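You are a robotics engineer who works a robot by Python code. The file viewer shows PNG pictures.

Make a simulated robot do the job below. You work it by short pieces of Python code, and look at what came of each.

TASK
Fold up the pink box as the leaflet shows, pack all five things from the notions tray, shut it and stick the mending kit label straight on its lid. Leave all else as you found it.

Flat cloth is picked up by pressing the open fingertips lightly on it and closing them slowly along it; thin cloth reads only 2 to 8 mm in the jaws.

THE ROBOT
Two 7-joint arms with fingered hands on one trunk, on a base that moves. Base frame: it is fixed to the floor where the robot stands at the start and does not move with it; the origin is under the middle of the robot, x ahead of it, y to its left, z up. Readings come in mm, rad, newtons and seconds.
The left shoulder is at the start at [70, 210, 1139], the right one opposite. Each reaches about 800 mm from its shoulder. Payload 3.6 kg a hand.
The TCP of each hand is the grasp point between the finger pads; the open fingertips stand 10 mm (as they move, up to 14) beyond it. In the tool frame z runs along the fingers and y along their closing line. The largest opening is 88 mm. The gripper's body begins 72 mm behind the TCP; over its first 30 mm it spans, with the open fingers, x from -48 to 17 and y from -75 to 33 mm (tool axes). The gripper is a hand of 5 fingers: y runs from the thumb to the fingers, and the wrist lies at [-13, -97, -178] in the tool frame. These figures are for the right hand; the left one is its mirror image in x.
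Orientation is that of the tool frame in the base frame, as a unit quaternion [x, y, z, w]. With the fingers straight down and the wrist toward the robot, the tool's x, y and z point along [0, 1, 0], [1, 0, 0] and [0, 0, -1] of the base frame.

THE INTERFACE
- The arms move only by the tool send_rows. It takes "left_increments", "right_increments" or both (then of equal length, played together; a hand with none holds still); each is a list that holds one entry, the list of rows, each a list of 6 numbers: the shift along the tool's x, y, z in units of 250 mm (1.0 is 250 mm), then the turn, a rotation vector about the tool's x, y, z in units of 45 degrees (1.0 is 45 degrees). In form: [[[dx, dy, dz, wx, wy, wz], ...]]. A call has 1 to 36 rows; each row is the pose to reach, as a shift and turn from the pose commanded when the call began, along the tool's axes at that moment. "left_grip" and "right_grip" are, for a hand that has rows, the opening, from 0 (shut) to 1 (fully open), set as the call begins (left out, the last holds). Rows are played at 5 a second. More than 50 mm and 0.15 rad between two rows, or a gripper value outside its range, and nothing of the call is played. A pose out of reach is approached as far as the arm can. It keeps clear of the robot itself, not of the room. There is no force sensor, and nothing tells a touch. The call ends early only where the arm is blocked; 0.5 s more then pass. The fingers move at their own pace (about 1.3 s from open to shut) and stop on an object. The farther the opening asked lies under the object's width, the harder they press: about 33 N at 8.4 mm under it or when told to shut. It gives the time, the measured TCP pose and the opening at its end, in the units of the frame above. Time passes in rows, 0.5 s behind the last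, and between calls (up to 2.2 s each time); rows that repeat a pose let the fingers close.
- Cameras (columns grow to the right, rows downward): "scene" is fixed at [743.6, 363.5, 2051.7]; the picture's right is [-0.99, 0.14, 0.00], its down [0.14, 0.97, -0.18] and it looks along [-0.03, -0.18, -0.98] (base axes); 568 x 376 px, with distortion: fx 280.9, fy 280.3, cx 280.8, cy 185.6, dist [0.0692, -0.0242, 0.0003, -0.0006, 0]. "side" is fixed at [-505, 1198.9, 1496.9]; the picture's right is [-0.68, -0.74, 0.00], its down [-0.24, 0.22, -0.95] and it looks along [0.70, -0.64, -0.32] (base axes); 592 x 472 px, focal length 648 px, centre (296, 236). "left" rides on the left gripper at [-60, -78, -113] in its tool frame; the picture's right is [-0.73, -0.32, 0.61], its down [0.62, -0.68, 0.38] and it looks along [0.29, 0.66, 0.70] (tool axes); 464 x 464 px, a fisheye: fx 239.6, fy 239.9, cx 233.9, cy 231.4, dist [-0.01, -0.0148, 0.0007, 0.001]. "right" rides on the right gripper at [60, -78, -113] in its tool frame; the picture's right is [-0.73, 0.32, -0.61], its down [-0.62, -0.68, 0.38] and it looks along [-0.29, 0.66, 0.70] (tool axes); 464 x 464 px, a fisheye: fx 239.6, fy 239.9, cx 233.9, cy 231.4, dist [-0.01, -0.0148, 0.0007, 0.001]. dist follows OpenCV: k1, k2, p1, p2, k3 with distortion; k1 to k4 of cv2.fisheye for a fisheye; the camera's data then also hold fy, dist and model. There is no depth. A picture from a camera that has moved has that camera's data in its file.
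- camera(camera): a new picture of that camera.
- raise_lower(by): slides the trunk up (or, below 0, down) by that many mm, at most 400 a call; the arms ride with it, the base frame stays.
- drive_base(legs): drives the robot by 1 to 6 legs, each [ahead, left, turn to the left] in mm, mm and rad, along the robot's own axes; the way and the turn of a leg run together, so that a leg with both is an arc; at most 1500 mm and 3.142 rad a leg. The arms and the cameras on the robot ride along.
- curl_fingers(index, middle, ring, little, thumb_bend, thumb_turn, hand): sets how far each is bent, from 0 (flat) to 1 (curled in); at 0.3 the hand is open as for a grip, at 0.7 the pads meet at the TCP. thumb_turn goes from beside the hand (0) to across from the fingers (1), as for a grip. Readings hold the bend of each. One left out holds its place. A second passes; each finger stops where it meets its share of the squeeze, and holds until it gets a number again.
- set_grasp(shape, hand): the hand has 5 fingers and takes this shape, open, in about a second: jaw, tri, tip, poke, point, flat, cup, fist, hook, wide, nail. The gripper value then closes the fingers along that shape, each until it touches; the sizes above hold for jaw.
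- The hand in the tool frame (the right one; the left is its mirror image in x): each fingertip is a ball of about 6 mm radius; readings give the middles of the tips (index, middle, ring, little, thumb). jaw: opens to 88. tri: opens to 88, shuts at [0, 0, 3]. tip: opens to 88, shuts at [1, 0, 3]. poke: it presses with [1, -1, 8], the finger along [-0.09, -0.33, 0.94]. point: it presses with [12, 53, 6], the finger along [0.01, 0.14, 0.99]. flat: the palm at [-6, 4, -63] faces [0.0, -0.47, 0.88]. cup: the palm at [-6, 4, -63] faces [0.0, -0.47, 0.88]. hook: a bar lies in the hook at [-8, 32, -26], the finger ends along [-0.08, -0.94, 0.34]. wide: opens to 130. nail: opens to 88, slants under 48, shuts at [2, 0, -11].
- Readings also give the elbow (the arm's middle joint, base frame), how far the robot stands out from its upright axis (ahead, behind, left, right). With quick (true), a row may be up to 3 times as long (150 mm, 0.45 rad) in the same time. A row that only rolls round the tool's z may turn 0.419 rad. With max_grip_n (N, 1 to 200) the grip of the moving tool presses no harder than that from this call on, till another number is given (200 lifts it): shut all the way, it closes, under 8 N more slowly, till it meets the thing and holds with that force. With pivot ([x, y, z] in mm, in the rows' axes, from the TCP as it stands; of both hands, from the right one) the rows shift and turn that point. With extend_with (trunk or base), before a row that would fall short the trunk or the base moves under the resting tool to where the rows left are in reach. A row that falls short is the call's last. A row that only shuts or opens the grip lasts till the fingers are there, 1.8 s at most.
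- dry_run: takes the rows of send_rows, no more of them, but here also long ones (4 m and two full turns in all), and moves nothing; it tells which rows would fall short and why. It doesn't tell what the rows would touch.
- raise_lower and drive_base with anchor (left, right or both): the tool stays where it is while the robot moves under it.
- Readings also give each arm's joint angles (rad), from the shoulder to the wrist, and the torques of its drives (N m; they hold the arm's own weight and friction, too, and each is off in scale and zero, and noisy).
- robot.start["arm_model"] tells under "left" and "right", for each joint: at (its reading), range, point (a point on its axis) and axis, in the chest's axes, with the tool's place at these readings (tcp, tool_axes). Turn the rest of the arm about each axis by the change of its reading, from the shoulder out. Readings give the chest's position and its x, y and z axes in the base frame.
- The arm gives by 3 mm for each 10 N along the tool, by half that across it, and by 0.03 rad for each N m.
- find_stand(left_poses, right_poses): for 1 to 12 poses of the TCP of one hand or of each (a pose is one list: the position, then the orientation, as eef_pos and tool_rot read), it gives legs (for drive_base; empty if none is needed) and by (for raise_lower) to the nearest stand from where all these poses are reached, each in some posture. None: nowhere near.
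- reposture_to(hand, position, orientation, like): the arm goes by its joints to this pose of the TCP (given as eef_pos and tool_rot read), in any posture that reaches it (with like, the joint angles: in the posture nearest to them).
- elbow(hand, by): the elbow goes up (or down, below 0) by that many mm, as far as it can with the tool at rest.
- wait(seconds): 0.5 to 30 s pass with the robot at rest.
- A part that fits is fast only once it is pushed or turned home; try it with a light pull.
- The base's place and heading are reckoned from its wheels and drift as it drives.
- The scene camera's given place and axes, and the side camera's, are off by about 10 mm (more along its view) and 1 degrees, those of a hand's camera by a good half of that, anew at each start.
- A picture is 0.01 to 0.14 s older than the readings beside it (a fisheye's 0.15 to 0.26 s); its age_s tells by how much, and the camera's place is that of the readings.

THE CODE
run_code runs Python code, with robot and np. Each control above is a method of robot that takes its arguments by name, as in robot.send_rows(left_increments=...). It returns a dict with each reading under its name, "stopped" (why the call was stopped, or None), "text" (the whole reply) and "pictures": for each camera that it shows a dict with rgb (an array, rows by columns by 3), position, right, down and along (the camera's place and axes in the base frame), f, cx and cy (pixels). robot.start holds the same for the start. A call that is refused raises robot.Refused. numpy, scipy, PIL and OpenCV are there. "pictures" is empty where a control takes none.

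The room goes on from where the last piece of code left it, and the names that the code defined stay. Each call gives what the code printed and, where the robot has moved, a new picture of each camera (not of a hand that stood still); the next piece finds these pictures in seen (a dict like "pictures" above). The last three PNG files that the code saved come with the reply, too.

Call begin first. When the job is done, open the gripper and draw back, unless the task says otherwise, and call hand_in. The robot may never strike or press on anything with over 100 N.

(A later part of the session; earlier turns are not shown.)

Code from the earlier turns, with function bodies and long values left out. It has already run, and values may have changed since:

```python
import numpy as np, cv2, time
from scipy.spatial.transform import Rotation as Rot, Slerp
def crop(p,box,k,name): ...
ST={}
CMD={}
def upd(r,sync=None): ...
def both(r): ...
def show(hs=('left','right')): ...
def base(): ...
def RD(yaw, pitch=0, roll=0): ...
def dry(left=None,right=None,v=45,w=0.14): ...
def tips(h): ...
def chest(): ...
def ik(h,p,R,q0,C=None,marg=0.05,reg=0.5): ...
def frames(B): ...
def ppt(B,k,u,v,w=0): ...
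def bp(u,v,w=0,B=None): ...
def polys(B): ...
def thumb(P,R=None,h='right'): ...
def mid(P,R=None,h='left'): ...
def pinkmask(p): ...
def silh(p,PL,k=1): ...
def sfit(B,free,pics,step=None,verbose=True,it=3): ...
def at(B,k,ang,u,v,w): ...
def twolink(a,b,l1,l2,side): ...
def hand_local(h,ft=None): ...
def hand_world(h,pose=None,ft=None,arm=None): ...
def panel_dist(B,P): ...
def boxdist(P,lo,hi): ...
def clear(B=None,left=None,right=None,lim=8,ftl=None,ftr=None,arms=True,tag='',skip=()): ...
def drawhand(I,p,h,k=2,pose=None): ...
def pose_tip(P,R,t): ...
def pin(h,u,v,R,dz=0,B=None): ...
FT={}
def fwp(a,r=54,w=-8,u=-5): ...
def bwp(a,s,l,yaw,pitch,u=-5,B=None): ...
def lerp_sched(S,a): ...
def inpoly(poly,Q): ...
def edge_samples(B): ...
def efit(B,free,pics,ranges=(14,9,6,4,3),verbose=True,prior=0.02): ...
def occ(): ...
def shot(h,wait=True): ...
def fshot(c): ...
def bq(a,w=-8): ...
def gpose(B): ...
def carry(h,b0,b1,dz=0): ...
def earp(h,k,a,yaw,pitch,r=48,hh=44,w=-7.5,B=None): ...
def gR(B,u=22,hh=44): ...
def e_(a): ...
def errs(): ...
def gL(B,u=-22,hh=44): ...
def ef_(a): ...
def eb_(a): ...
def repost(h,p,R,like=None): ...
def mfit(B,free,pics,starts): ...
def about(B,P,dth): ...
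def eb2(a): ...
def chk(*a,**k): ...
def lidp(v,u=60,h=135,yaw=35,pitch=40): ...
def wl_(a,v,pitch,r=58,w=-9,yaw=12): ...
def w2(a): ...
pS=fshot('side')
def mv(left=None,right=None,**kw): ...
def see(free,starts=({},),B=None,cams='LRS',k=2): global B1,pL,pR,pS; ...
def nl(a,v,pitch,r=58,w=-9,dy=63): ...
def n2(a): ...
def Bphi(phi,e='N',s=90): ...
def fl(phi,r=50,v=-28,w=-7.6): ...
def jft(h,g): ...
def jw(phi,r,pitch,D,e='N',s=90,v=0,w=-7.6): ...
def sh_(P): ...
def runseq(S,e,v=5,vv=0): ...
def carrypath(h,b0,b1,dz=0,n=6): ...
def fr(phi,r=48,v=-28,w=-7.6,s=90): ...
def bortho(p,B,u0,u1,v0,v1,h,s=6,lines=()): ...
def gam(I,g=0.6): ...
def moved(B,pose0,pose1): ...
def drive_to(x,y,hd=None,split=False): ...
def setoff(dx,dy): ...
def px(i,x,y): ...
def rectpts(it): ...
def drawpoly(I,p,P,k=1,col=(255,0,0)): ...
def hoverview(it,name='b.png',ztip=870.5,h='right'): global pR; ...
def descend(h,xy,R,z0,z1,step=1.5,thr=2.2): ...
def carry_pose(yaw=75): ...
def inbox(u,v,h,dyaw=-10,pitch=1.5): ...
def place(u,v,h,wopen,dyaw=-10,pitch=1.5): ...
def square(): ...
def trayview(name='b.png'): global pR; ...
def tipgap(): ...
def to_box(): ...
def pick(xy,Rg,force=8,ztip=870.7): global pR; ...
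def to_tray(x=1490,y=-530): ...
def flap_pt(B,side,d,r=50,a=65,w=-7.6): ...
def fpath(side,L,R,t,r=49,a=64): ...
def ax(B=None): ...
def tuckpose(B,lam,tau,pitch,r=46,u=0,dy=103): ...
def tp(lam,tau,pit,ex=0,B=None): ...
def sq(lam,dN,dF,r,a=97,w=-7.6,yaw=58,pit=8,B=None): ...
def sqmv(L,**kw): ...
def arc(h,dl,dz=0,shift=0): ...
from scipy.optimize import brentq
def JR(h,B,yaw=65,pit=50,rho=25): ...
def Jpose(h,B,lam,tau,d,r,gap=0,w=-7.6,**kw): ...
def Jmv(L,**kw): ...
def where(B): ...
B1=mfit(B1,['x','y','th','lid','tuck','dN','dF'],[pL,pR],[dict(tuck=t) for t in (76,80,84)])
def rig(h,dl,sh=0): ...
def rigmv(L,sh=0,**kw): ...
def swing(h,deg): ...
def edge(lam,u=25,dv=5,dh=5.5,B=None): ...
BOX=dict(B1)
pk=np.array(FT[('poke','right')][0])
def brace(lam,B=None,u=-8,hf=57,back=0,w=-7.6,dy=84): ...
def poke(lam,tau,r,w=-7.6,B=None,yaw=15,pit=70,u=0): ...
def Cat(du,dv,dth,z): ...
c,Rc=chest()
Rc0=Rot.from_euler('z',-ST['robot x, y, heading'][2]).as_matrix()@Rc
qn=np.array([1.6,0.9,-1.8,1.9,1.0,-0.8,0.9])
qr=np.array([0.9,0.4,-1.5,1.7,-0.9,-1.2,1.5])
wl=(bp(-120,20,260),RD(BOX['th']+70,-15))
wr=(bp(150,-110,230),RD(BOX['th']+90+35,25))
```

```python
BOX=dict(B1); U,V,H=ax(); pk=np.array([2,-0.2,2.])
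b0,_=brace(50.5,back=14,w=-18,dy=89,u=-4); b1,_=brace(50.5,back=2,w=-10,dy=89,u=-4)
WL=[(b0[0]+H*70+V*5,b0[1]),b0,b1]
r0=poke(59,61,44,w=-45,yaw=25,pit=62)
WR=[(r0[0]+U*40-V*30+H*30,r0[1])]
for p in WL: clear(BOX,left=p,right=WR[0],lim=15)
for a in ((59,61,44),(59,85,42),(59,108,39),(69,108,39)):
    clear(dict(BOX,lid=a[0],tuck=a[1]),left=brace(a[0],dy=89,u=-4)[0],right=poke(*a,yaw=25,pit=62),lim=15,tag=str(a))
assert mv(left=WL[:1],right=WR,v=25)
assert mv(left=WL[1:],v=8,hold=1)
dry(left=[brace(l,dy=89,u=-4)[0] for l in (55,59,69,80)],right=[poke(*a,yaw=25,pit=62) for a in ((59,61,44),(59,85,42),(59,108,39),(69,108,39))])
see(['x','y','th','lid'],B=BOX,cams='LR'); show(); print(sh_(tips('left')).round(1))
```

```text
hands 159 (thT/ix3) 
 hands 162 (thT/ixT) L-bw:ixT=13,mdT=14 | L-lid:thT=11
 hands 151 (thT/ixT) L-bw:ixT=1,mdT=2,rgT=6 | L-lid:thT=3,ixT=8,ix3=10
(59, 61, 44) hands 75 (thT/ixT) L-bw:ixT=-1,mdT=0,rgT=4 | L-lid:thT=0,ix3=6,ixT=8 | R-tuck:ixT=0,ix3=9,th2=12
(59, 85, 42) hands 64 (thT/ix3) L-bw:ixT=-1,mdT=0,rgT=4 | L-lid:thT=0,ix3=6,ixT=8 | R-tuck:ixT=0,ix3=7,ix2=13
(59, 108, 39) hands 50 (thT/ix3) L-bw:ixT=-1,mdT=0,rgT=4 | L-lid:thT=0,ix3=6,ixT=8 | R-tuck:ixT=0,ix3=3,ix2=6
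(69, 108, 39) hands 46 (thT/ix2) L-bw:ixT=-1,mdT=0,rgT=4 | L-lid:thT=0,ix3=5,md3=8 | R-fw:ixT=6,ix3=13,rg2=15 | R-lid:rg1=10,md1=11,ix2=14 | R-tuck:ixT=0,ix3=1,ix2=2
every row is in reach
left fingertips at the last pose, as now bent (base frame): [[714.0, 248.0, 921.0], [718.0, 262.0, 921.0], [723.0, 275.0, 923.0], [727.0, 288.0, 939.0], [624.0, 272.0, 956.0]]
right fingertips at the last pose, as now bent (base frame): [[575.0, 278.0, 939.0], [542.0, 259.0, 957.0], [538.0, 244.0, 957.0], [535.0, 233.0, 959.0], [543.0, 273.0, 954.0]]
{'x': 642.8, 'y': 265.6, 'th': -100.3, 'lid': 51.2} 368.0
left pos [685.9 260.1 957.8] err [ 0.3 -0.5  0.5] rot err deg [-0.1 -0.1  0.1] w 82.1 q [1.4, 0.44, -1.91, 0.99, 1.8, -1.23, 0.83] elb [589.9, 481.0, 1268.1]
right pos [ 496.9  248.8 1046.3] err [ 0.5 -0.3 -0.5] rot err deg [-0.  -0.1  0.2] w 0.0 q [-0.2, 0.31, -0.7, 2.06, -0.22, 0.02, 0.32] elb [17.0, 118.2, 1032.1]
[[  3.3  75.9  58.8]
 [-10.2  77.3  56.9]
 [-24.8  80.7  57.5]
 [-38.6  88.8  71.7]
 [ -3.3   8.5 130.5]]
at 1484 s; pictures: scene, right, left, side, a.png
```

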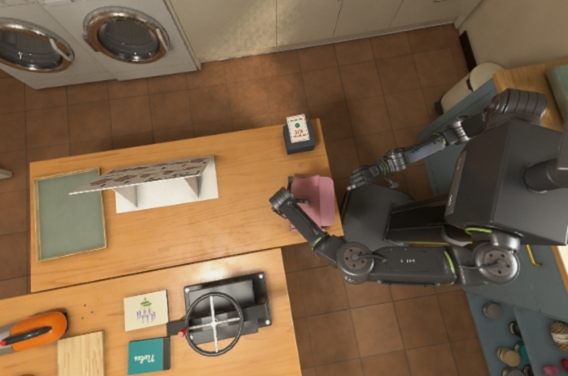

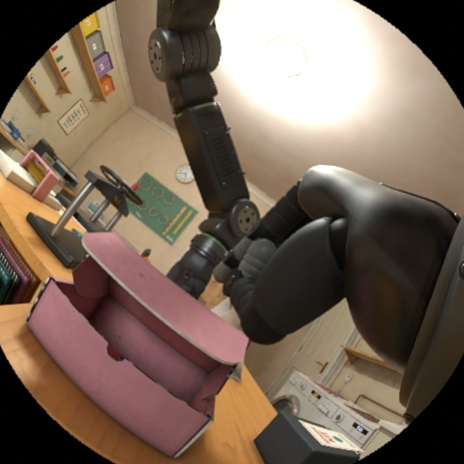

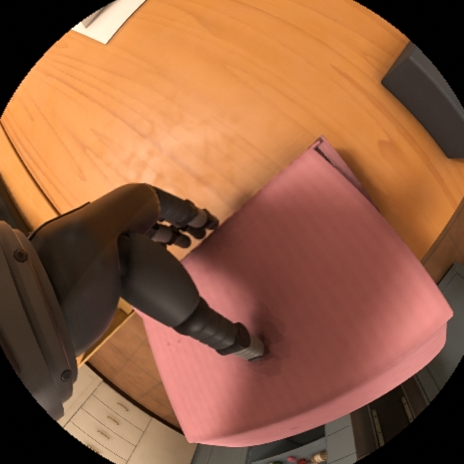

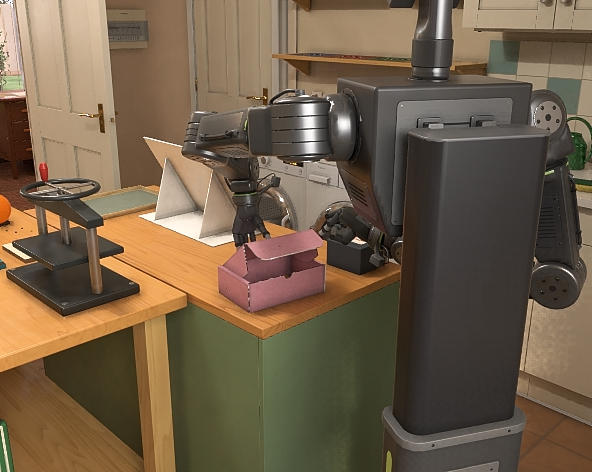

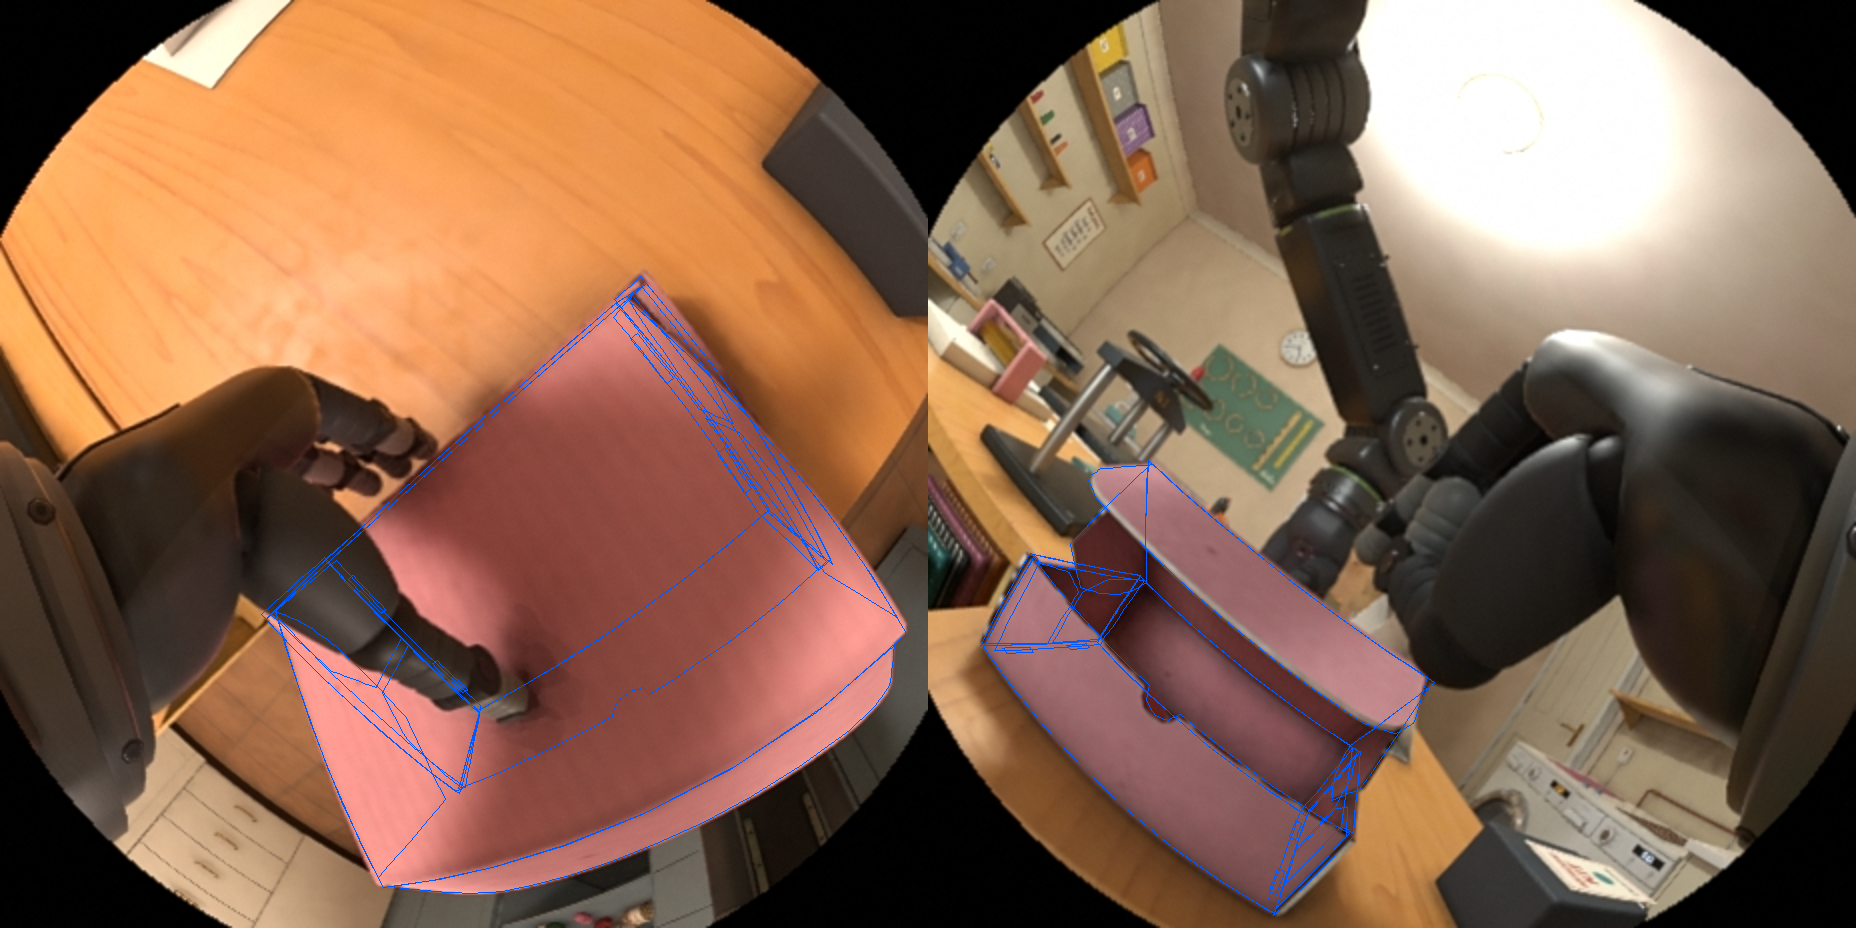

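```python
BOX=dict(BOX,x=642.3,y=265.6,th=-100.35); U,V,H=ax()
BR=lambda l,**k: brace(l,dy=90,u=-4,**k)[0]
for a,pit in (((59,61,45),62),((59,85,43),70),((59,108,40),76),((69,108,40),76)):
    clear(dict(BOX,lid=a[0],tuck=a[1]),left=BR(a[0]),right=poke(*a,yaw=25,pit=pit),lim=15,tag=str(a),skip=('bw',))
assert mv(left=[BR(52,back=0.5),BR(55,back=0.5),BR(59,back=0.5)],v=3,w=0.03,hold=1)
assert mv(right=[poke(58,61,45,w=-40,yaw=25,pit=62),poke(58,61,45,w=-14,yaw=25,pit=62)],v=12,hold=1)
see(['x','y','th','lid','tuck'],[dict(lid=58),dict(lid=55)],B=BOX,cams='LR'); show(); where(B1)
```

```text
(59, 61, 45) hands 76 (thT/ixT) L-lid:thT=0,ix3=7,ixT=8 | R-tuck:ixT=0,ix3=9,th2=12
(59, 85, 43) hands 65 (thT/ixT) L-lid:thT=0,ix3=7,ixT=8 | R-tuck:ixT=0,ix3=7,ix2=15
(59, 108, 40) hands 52 (thT/ixT) L-lid:thT=0,ix3=7,ixT=8 | R-tuck:ixT=0,ix3=5,ix2=10
(69, 108, 40) hands 50 (thT/ix3) L-lid:thT=0,ix3=5,md3=7 | R-fw:ixT=5,rg2=11,ix3=12 | R-tuck:ixT=0,ix3=3,ix2=7
{'x': 642.8, 'y': 265.8, 'th': -100.1, 'lid': 57.3, 'tuck': 60.2} 300.0
left pos [681.2 258.5 953.3] err [ 1.5 -2.3  1. ] rot err deg [-0.2  0.2  0.3] w 77.5 q [1.47, 0.5, -2.0, 1.22, 1.67, -1.09, 1.04] elb [600.3, 499.3, 1286.9]
right pos [550.4 280.9 990.9] err [ 0.9  0.9 -1.6] rot err deg [-0.  -0.1  0.1] w 0.0 q [-0.11, 0.11, -0.72, 1.72, -0.25, 0.17, 0.26] elb [69.6, 154.7, 1018.1]
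left thumb r,a,w [-6.3 80.9 97.4] fingers on tuck (u,r,w) [[5.0, -68.0, 129.0], [-8.0, -69.0, 132.0], [-23.0, -72.0, 132.0]]
right thumb r,a,w [ 38.9 200.   86.7] fingers on tuck (u,r,w) [[-1.0, 47.0, -10.0], [23.0, 66.0, -39.0], [38.0, 67.0, -41.0]]
at 1490 s; pictures: scene, right, left, side, a.png
```

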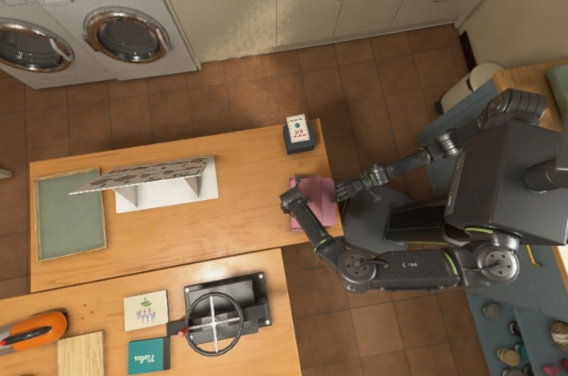

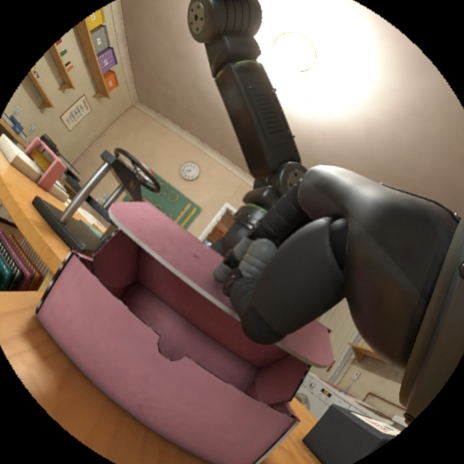

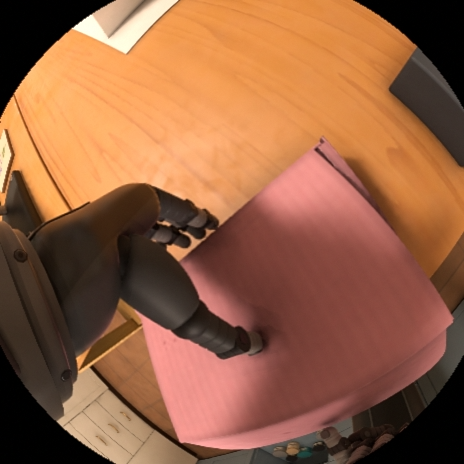

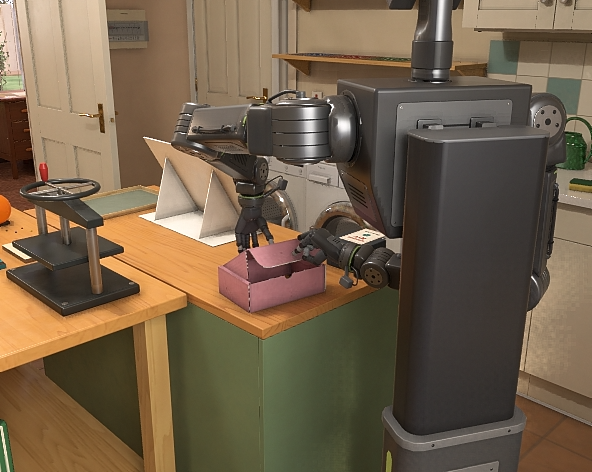

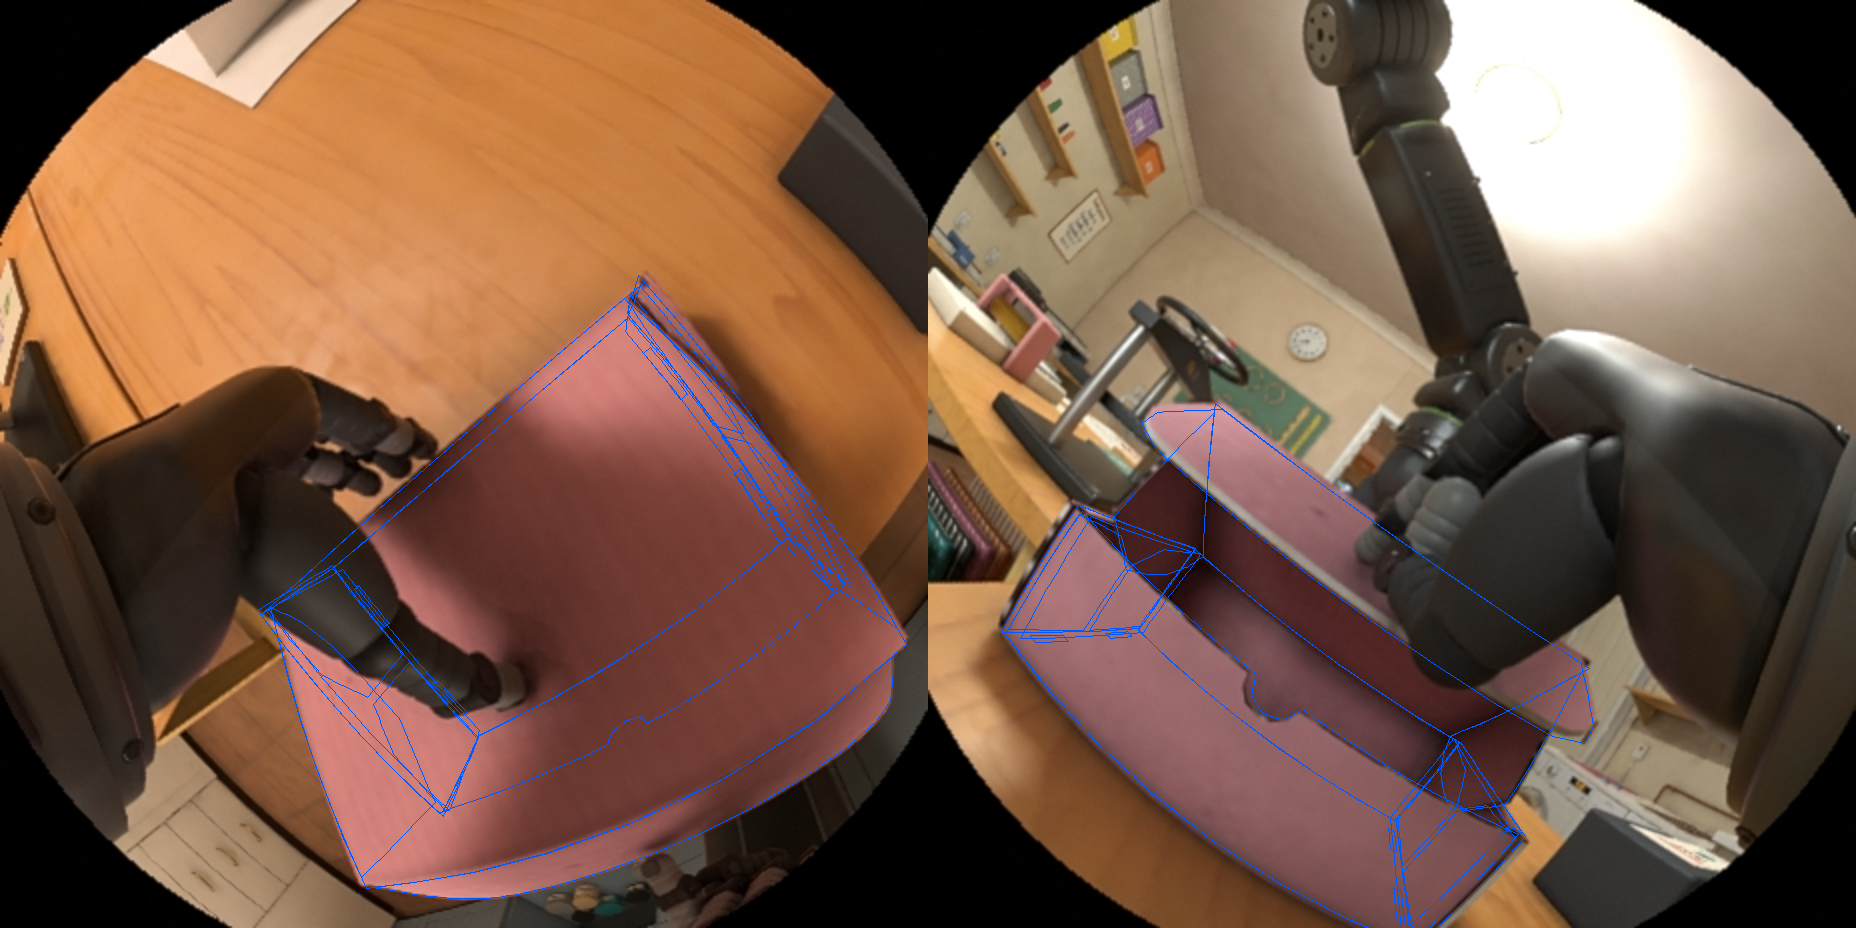

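```python
PK=lambda l,t,r,pit,**k: poke(l,t,r,yaw=25,pit=pit,**k)
assert mv(right=[PK(58,61,45,62),PK(58,72,44,66),PK(58.5,85,43,70),PK(59,98,42,74)],v=4,w=0.04,hold=2)
see(['x','y','th','lid','tuck'],[dict(lid=59,tuck=t) for t in (85,92,98)],B=BOX,cams='LR'); show(); where(B1)
print(ST['right_fingertips'][0],ST['left_fingertips'])
```

```text
{'x': 645.6, 'y': 265.7, 'th': -100.0, 'lid': 59.1, 'tuck': 95.5} 190.0
left pos [680.9 259.5 953.8] err [ 1.2 -1.3  1.5] rot err deg [-0.2 -0.1  0.1] w 87.2 q [1.47, 0.5, -2.01, 1.22, 1.67, -1.09, 1.04] elb [596.9, 500.2, 1285.3]
right pos [570.  277.3 965.6] err [-1.   1.3  1.2] rot err deg [ 0.1 -0.3  0.2] w 0.0 q [-0.04, -0.01, -0.64, 1.34, -0.22, 0.64, 0.2] elb [106.1, 173.9, 1019.6]
left thumb r,a,w [-8.6 86.1 96.9] fingers on tuck (u,r,w) [[5.0, 20.0, 143.0], [-10.0, 21.0, 144.0], [-23.0, 19.0, 146.0]]
right thumb r,a,w [ 52.8 172.7  86.1] fingers on tuck (u,r,w) [[-2.0, 41.0, -10.0], [25.0, 49.0, -43.0], [39.0, 50.0, -45.0]]
[2.3, 1.5, 2.7] [[-5.1, 49.3, 2.1], [9.8, 49.9, 2.9], [23.2, 51.6, 0.0], [36.9, 46.8, -15.7], [-0.2, -49.4, 0.4]]
at 1495 s; pictures: scene, right, left, side, a.png
```

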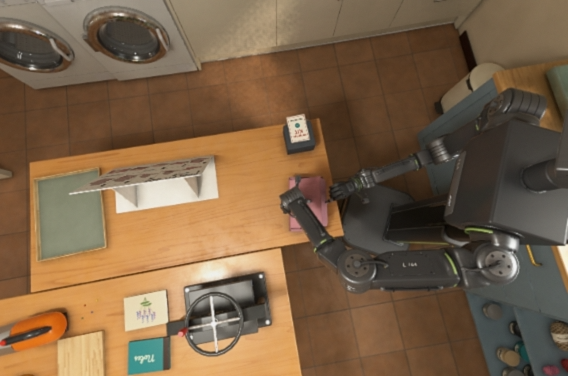

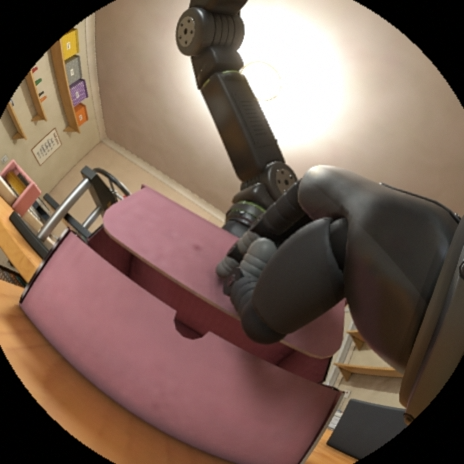

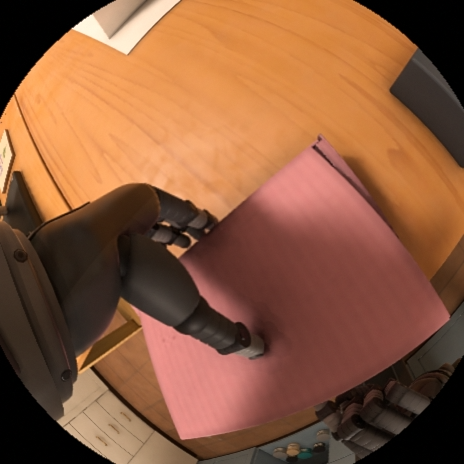

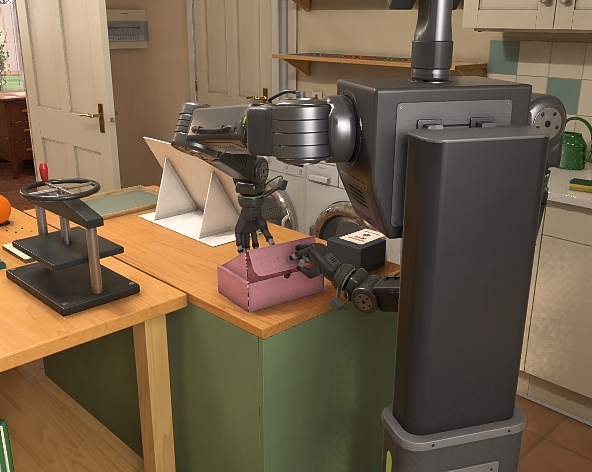

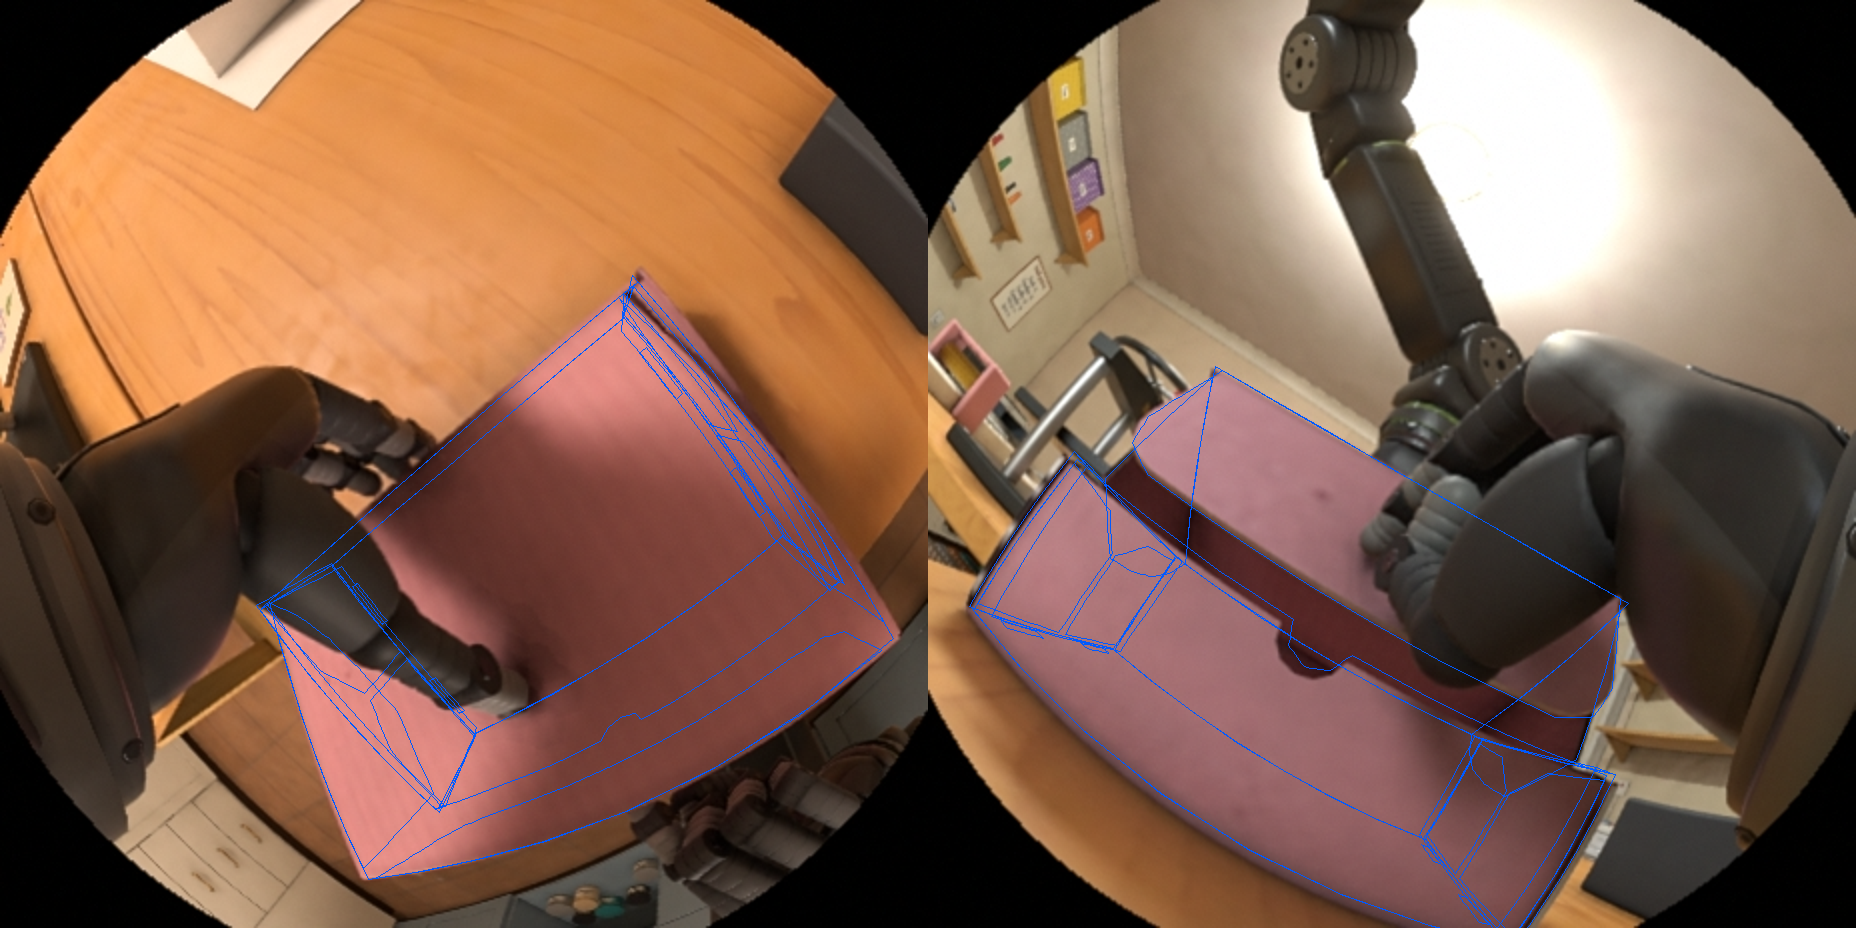

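```python
BOX=dict(BOX,x=645,y=265.5,th=-100.1); U,V,H=ax()
l0=CMD['left']; pf=l0[0]+l0[1].apply(jft('left',1)[:2].mean(0))
def Lpiv(dg):
    dR=Rot.from_rotvec(U*np.radians(dg)); return (pf+dR.apply(l0[0]-pf),dR*l0[1])
assert mv(right=[PK(59,102,41.5,75),PK(60,107,41,76)],v=3,w=0.04,hold=1)
assert mv(left=[Lpiv(2.5)],right=[PK(62,107,41,76)],v=2,w=0.04,hold=2)
see(['x','y','th','lid','tuck'],[dict(lid=62,tuck=t) for t in (100,106)],B=BOX,cams='LR'); show(); where(B1)
print(sh_(ppt(B1,'tuck',0,334,-1.6)),sh_(ppt(B1,'fw',0,-137.3,0)))
crop(pS,(200,220,360,320),6,'b.png')
```

```text
{'x': 645.3, 'y': 265.6, 'th': -100.1, 'lid': 61.2, 'tuck': 107.0} 194.0
left pos [679.  260.5 952.9] err [ 0.6 -0.5  2.3] rot err deg [-0.2  0.   0. ] w 88.3 q [1.48, 0.51, -2.02, 1.27, 1.62, -1.06, 1.1] elb [598.2, 504.2, 1290.3]
right pos [577.4 275.5 955.8] err [-1.   0.8  0.5] rot err deg [ 0.3 -0.   0.1] w 0.0 q [0.02, -0.02, -0.66, 1.23, -0.16, 0.72, 0.16] elb [125.5, 169.1, 1020.0]
left thumb r,a,w [-8.1 87.1 96.1] fingers on tuck (u,r,w) [[4.0, 48.0, 136.0], [-9.0, 51.0, 136.0], [-24.0, 47.0, 138.0]]
right thumb r,a,w [ 53.5 161.6  85.4] fingers on tuck (u,r,w) [[-0.0, 42.0, -10.0], [25.0, 42.0, -42.0], [40.0, 44.0, -44.0]]
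[[ -0.2 -63.9  71. ]] [[ -0.2 -66.5  69.3]]
at 1499 s; pictures: scene, right, side, a.png, b.png
```

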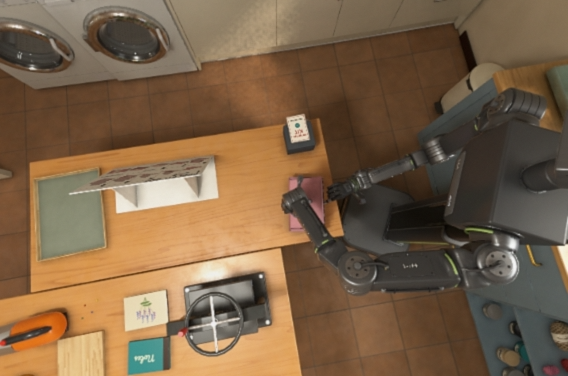

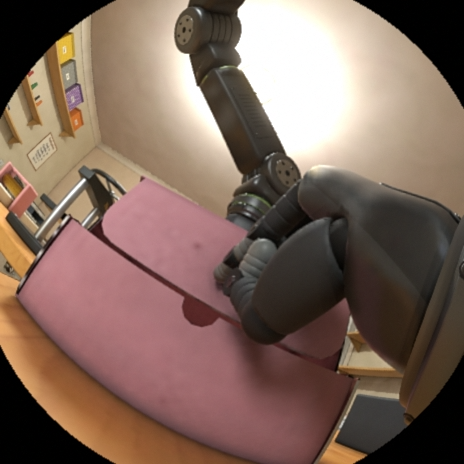

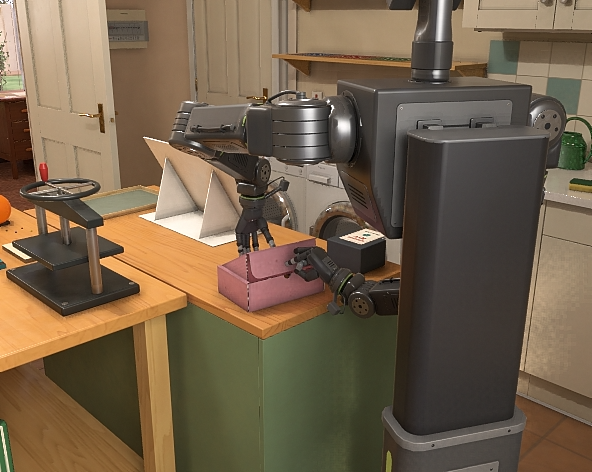

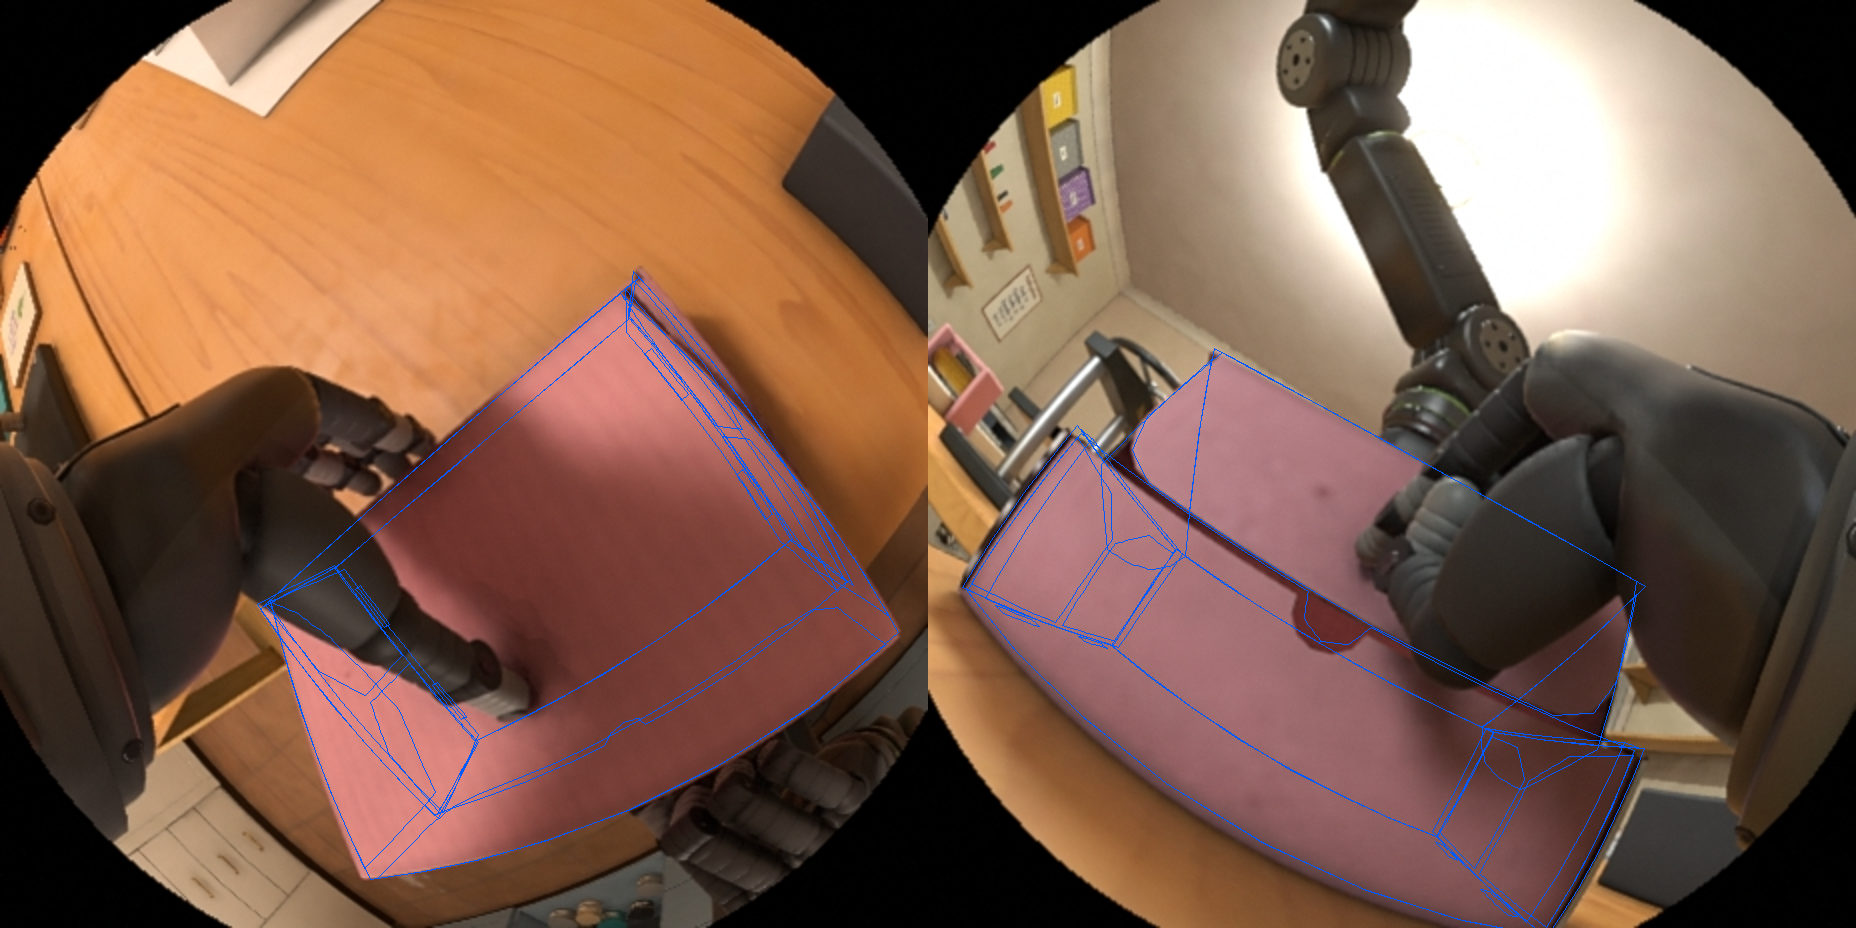

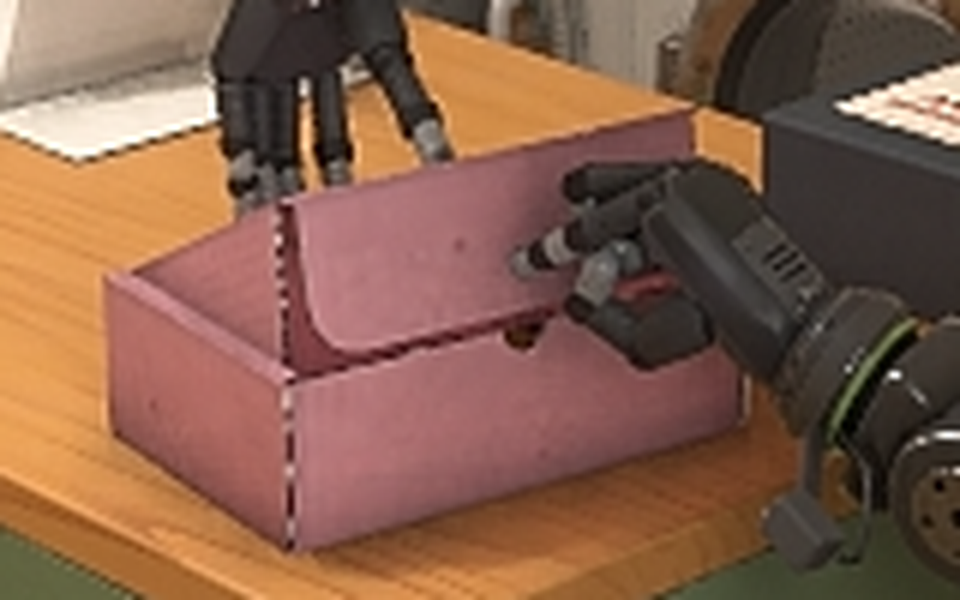

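```python
assert mv(left=[Lpiv(5),Lpiv(7.5),Lpiv(10)],right=[PK(64.3,107,41,76),PK(66.6,107,41,76),PK(69,107,40.5,76)],v=2,w=0.04,hold=2)
see(['x','y','th','lid','tuck'],[dict(lid=l,tuck=106) for l in (63,68)],B=BOX,cams='LR'); show(); where(B1)
print(sh_(ppt(B1,'tuck',0,334,-1.6)),sh_(ppt(B1,'fw',0,-137.3,0)))
crop(pS,(200,220,360,320),6,'b.png')
```

```text
{'x': 641.4, 'y': 266.3, 'th': -100.0, 'lid': 67.7, 'tuck': 84.1} 202.0
left pos [676.9 260.6 947.2] err [ 2.1 -1.1  2. ] rot err deg [-0.1  0.1  0.1] w 75.8 q [1.52, 0.54, -2.08, 1.42, 1.42, -0.98, 1.31] elb [600.4, 517.2, 1298.7]
right pos [577.6 275.1 938.9] err [ 0.8  0.1 -0.5] rot err deg [0.2 0.1 0.2] w 0.0 q [0.04, -0.02, -0.69, 1.14, -0.11, 0.79, 0.12] elb [133.6, 168.5, 1024.3]
left thumb r,a,w [-5.6 80.9 95.9] fingers on tuck (u,r,w) [[5.0, -8.0, 141.0], [-9.0, -8.0, 148.0], [-24.0, -11.0, 150.0]]
right thumb r,a,w [ 50.1 157.   85.1] fingers on tuck (u,r,w) [[-0.0, 42.0, 14.0], [26.0, 50.0, -18.0], [40.0, 52.0, -19.0]]
[[ -0.  -90.9  63.6]] [[ -0.  -70.5  69.3]]
at 1502 s; pictures: scene, right, left, side, a.png, b.png
```

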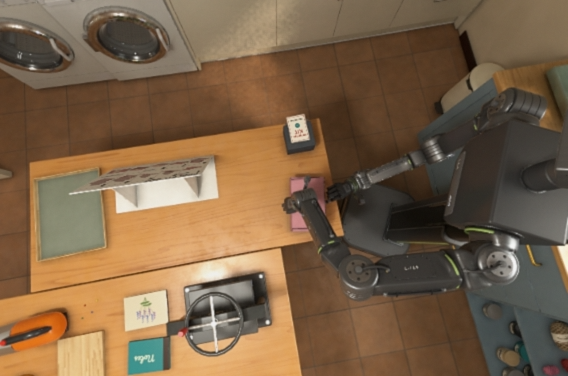

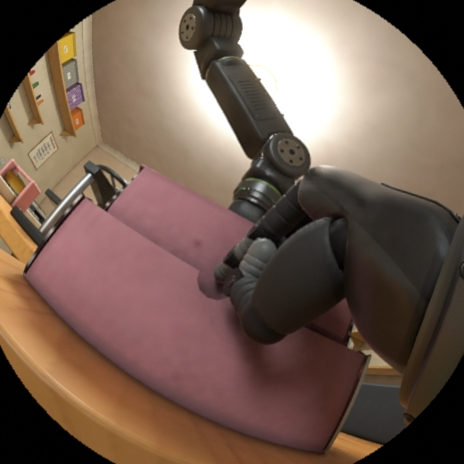

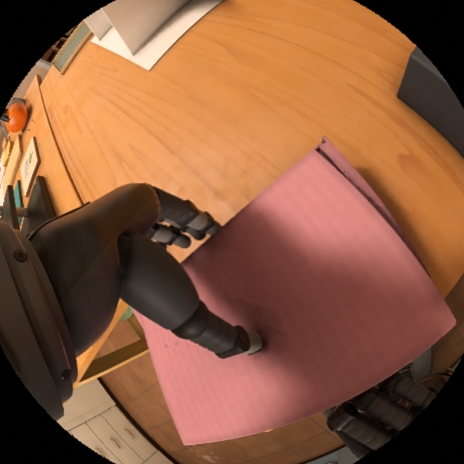

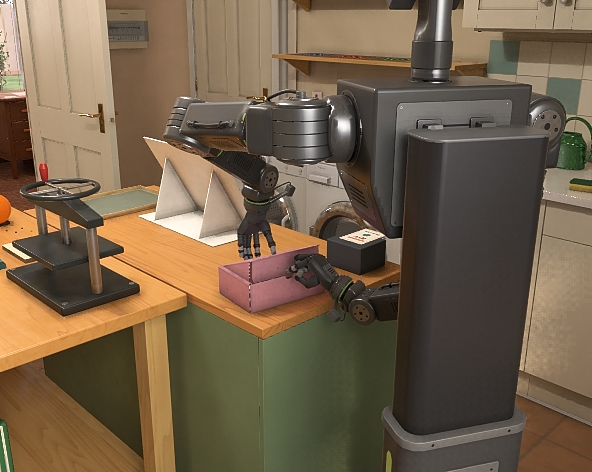

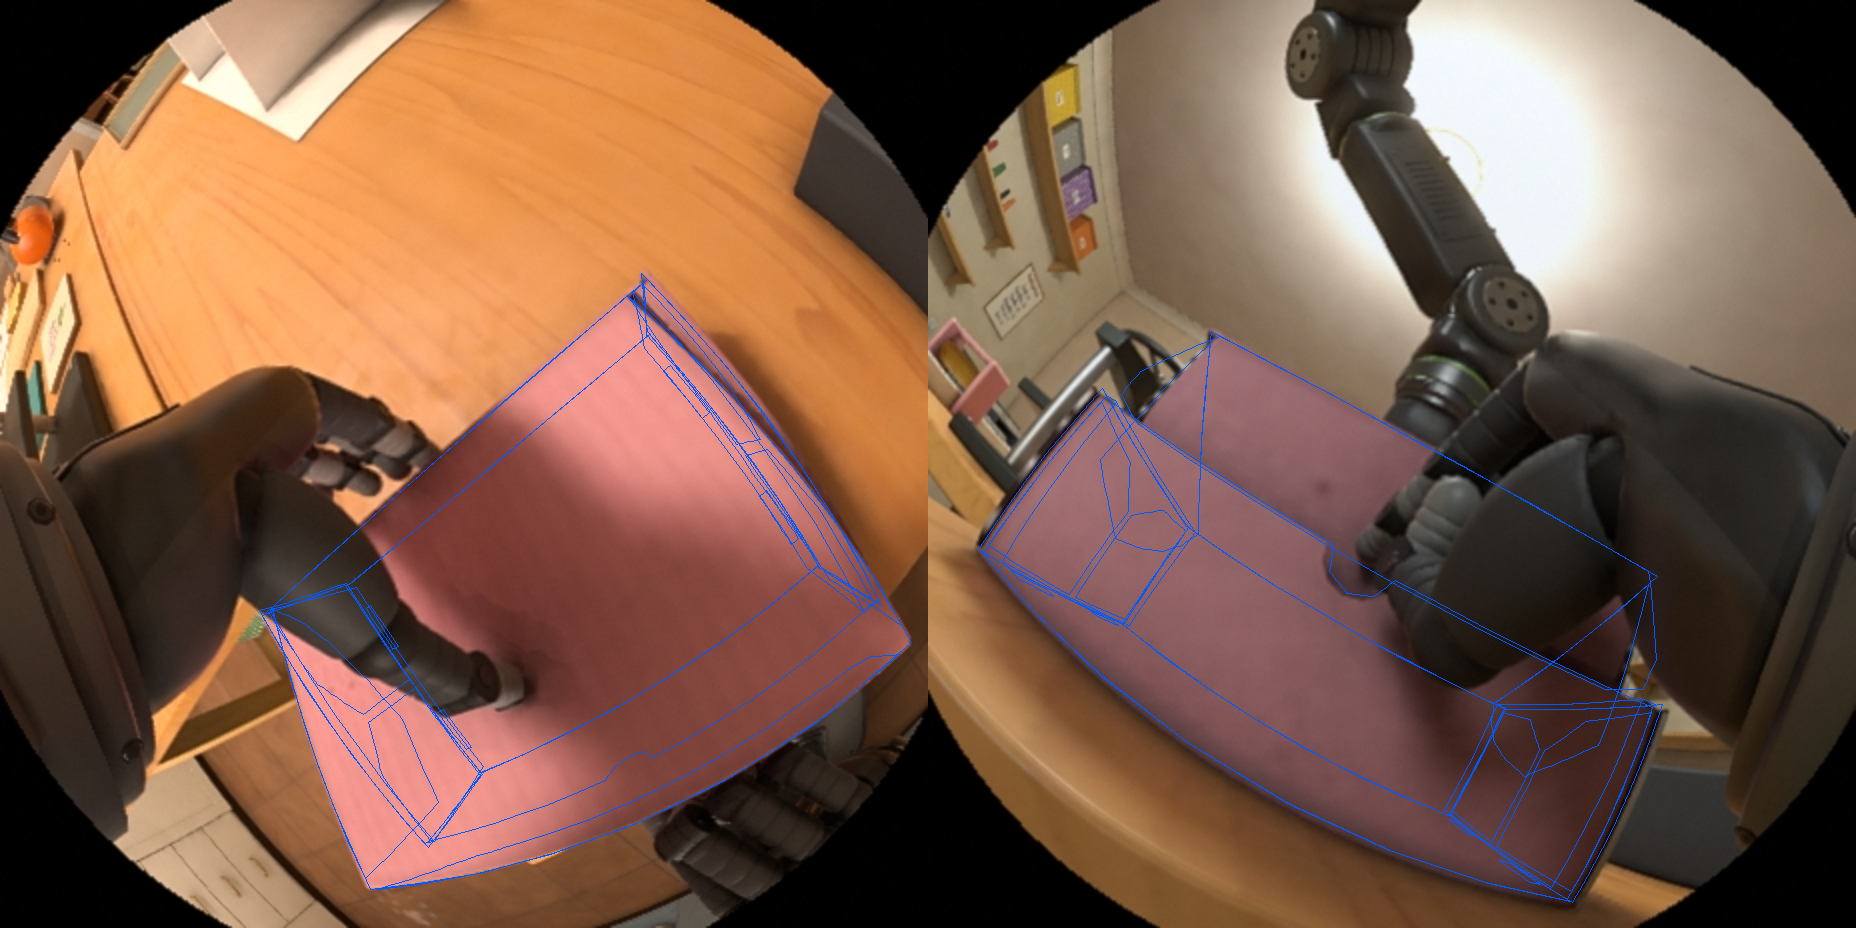

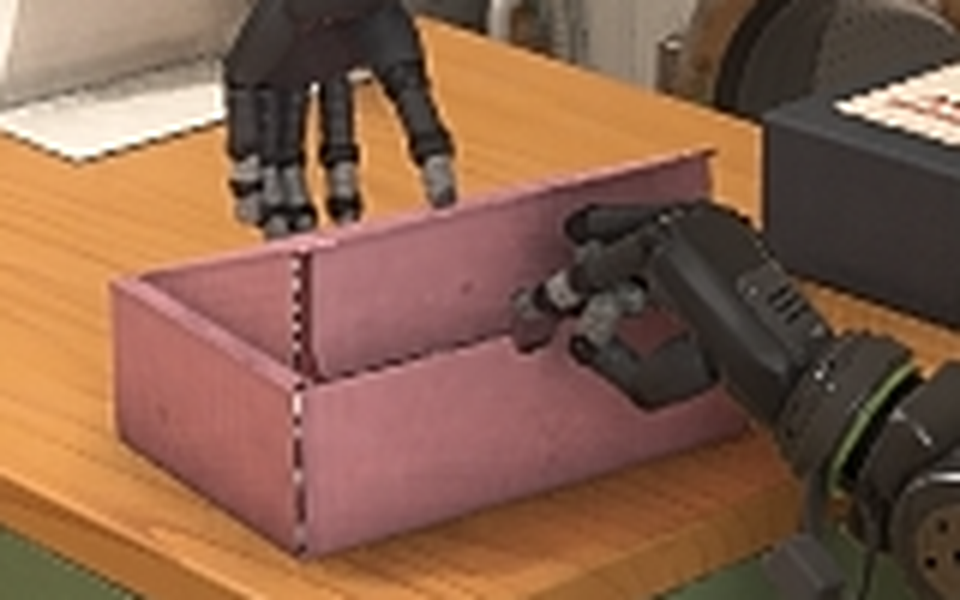

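```python
BOX=dict(BOX,x=641.8,y=266,th=-100.0,lid=68,tuck=103); U,V,H=ax()
p,R=CMD['right']
assert mv(right=[p-V*8+H*2,p-V*35+H*25],v=5)
assert mv(left=[Lpiv(14),Lpiv(19)],v=2,w=0.03,hold=1)
assert mv(right=[(bp(120,-130,200),RD(BOX['th']+90+35,30))],v=25,hold=1)
see(['x','y','th','lid'],[dict(lid=l,tuck=96) for l in (72,77)],B=BOX,cams='LR'); show()
crop(pS,(200,220,360,320),6,'b.png')
```

```text
{'x': 638.6, 'y': 265.4, 'th': -99.8, 'lid': 78.0} 348.0
left pos [671.4 260.6 940.5] err [ 0.  -1.7  2.3] rot err deg [-0.2  0.3 -0. ] w 77.1 q [1.56, 0.55, -2.18, 1.57, 1.17, -0.92, 1.59] elb [602.4, 518.3, 1307.6]
right pos [ 492.1  170.3 1062.6] err [-0.8 -0.1 -0.4] rot err deg [-0.  0.  0.] w 0.0 q [0.51, 0.8, -1.0, 2.26, 0.49, -0.63, 0.4] elb [98.5, -76.2, 1134.7]
at 1512 s; pictures: scene, right, left, side, a.png, b.png
```

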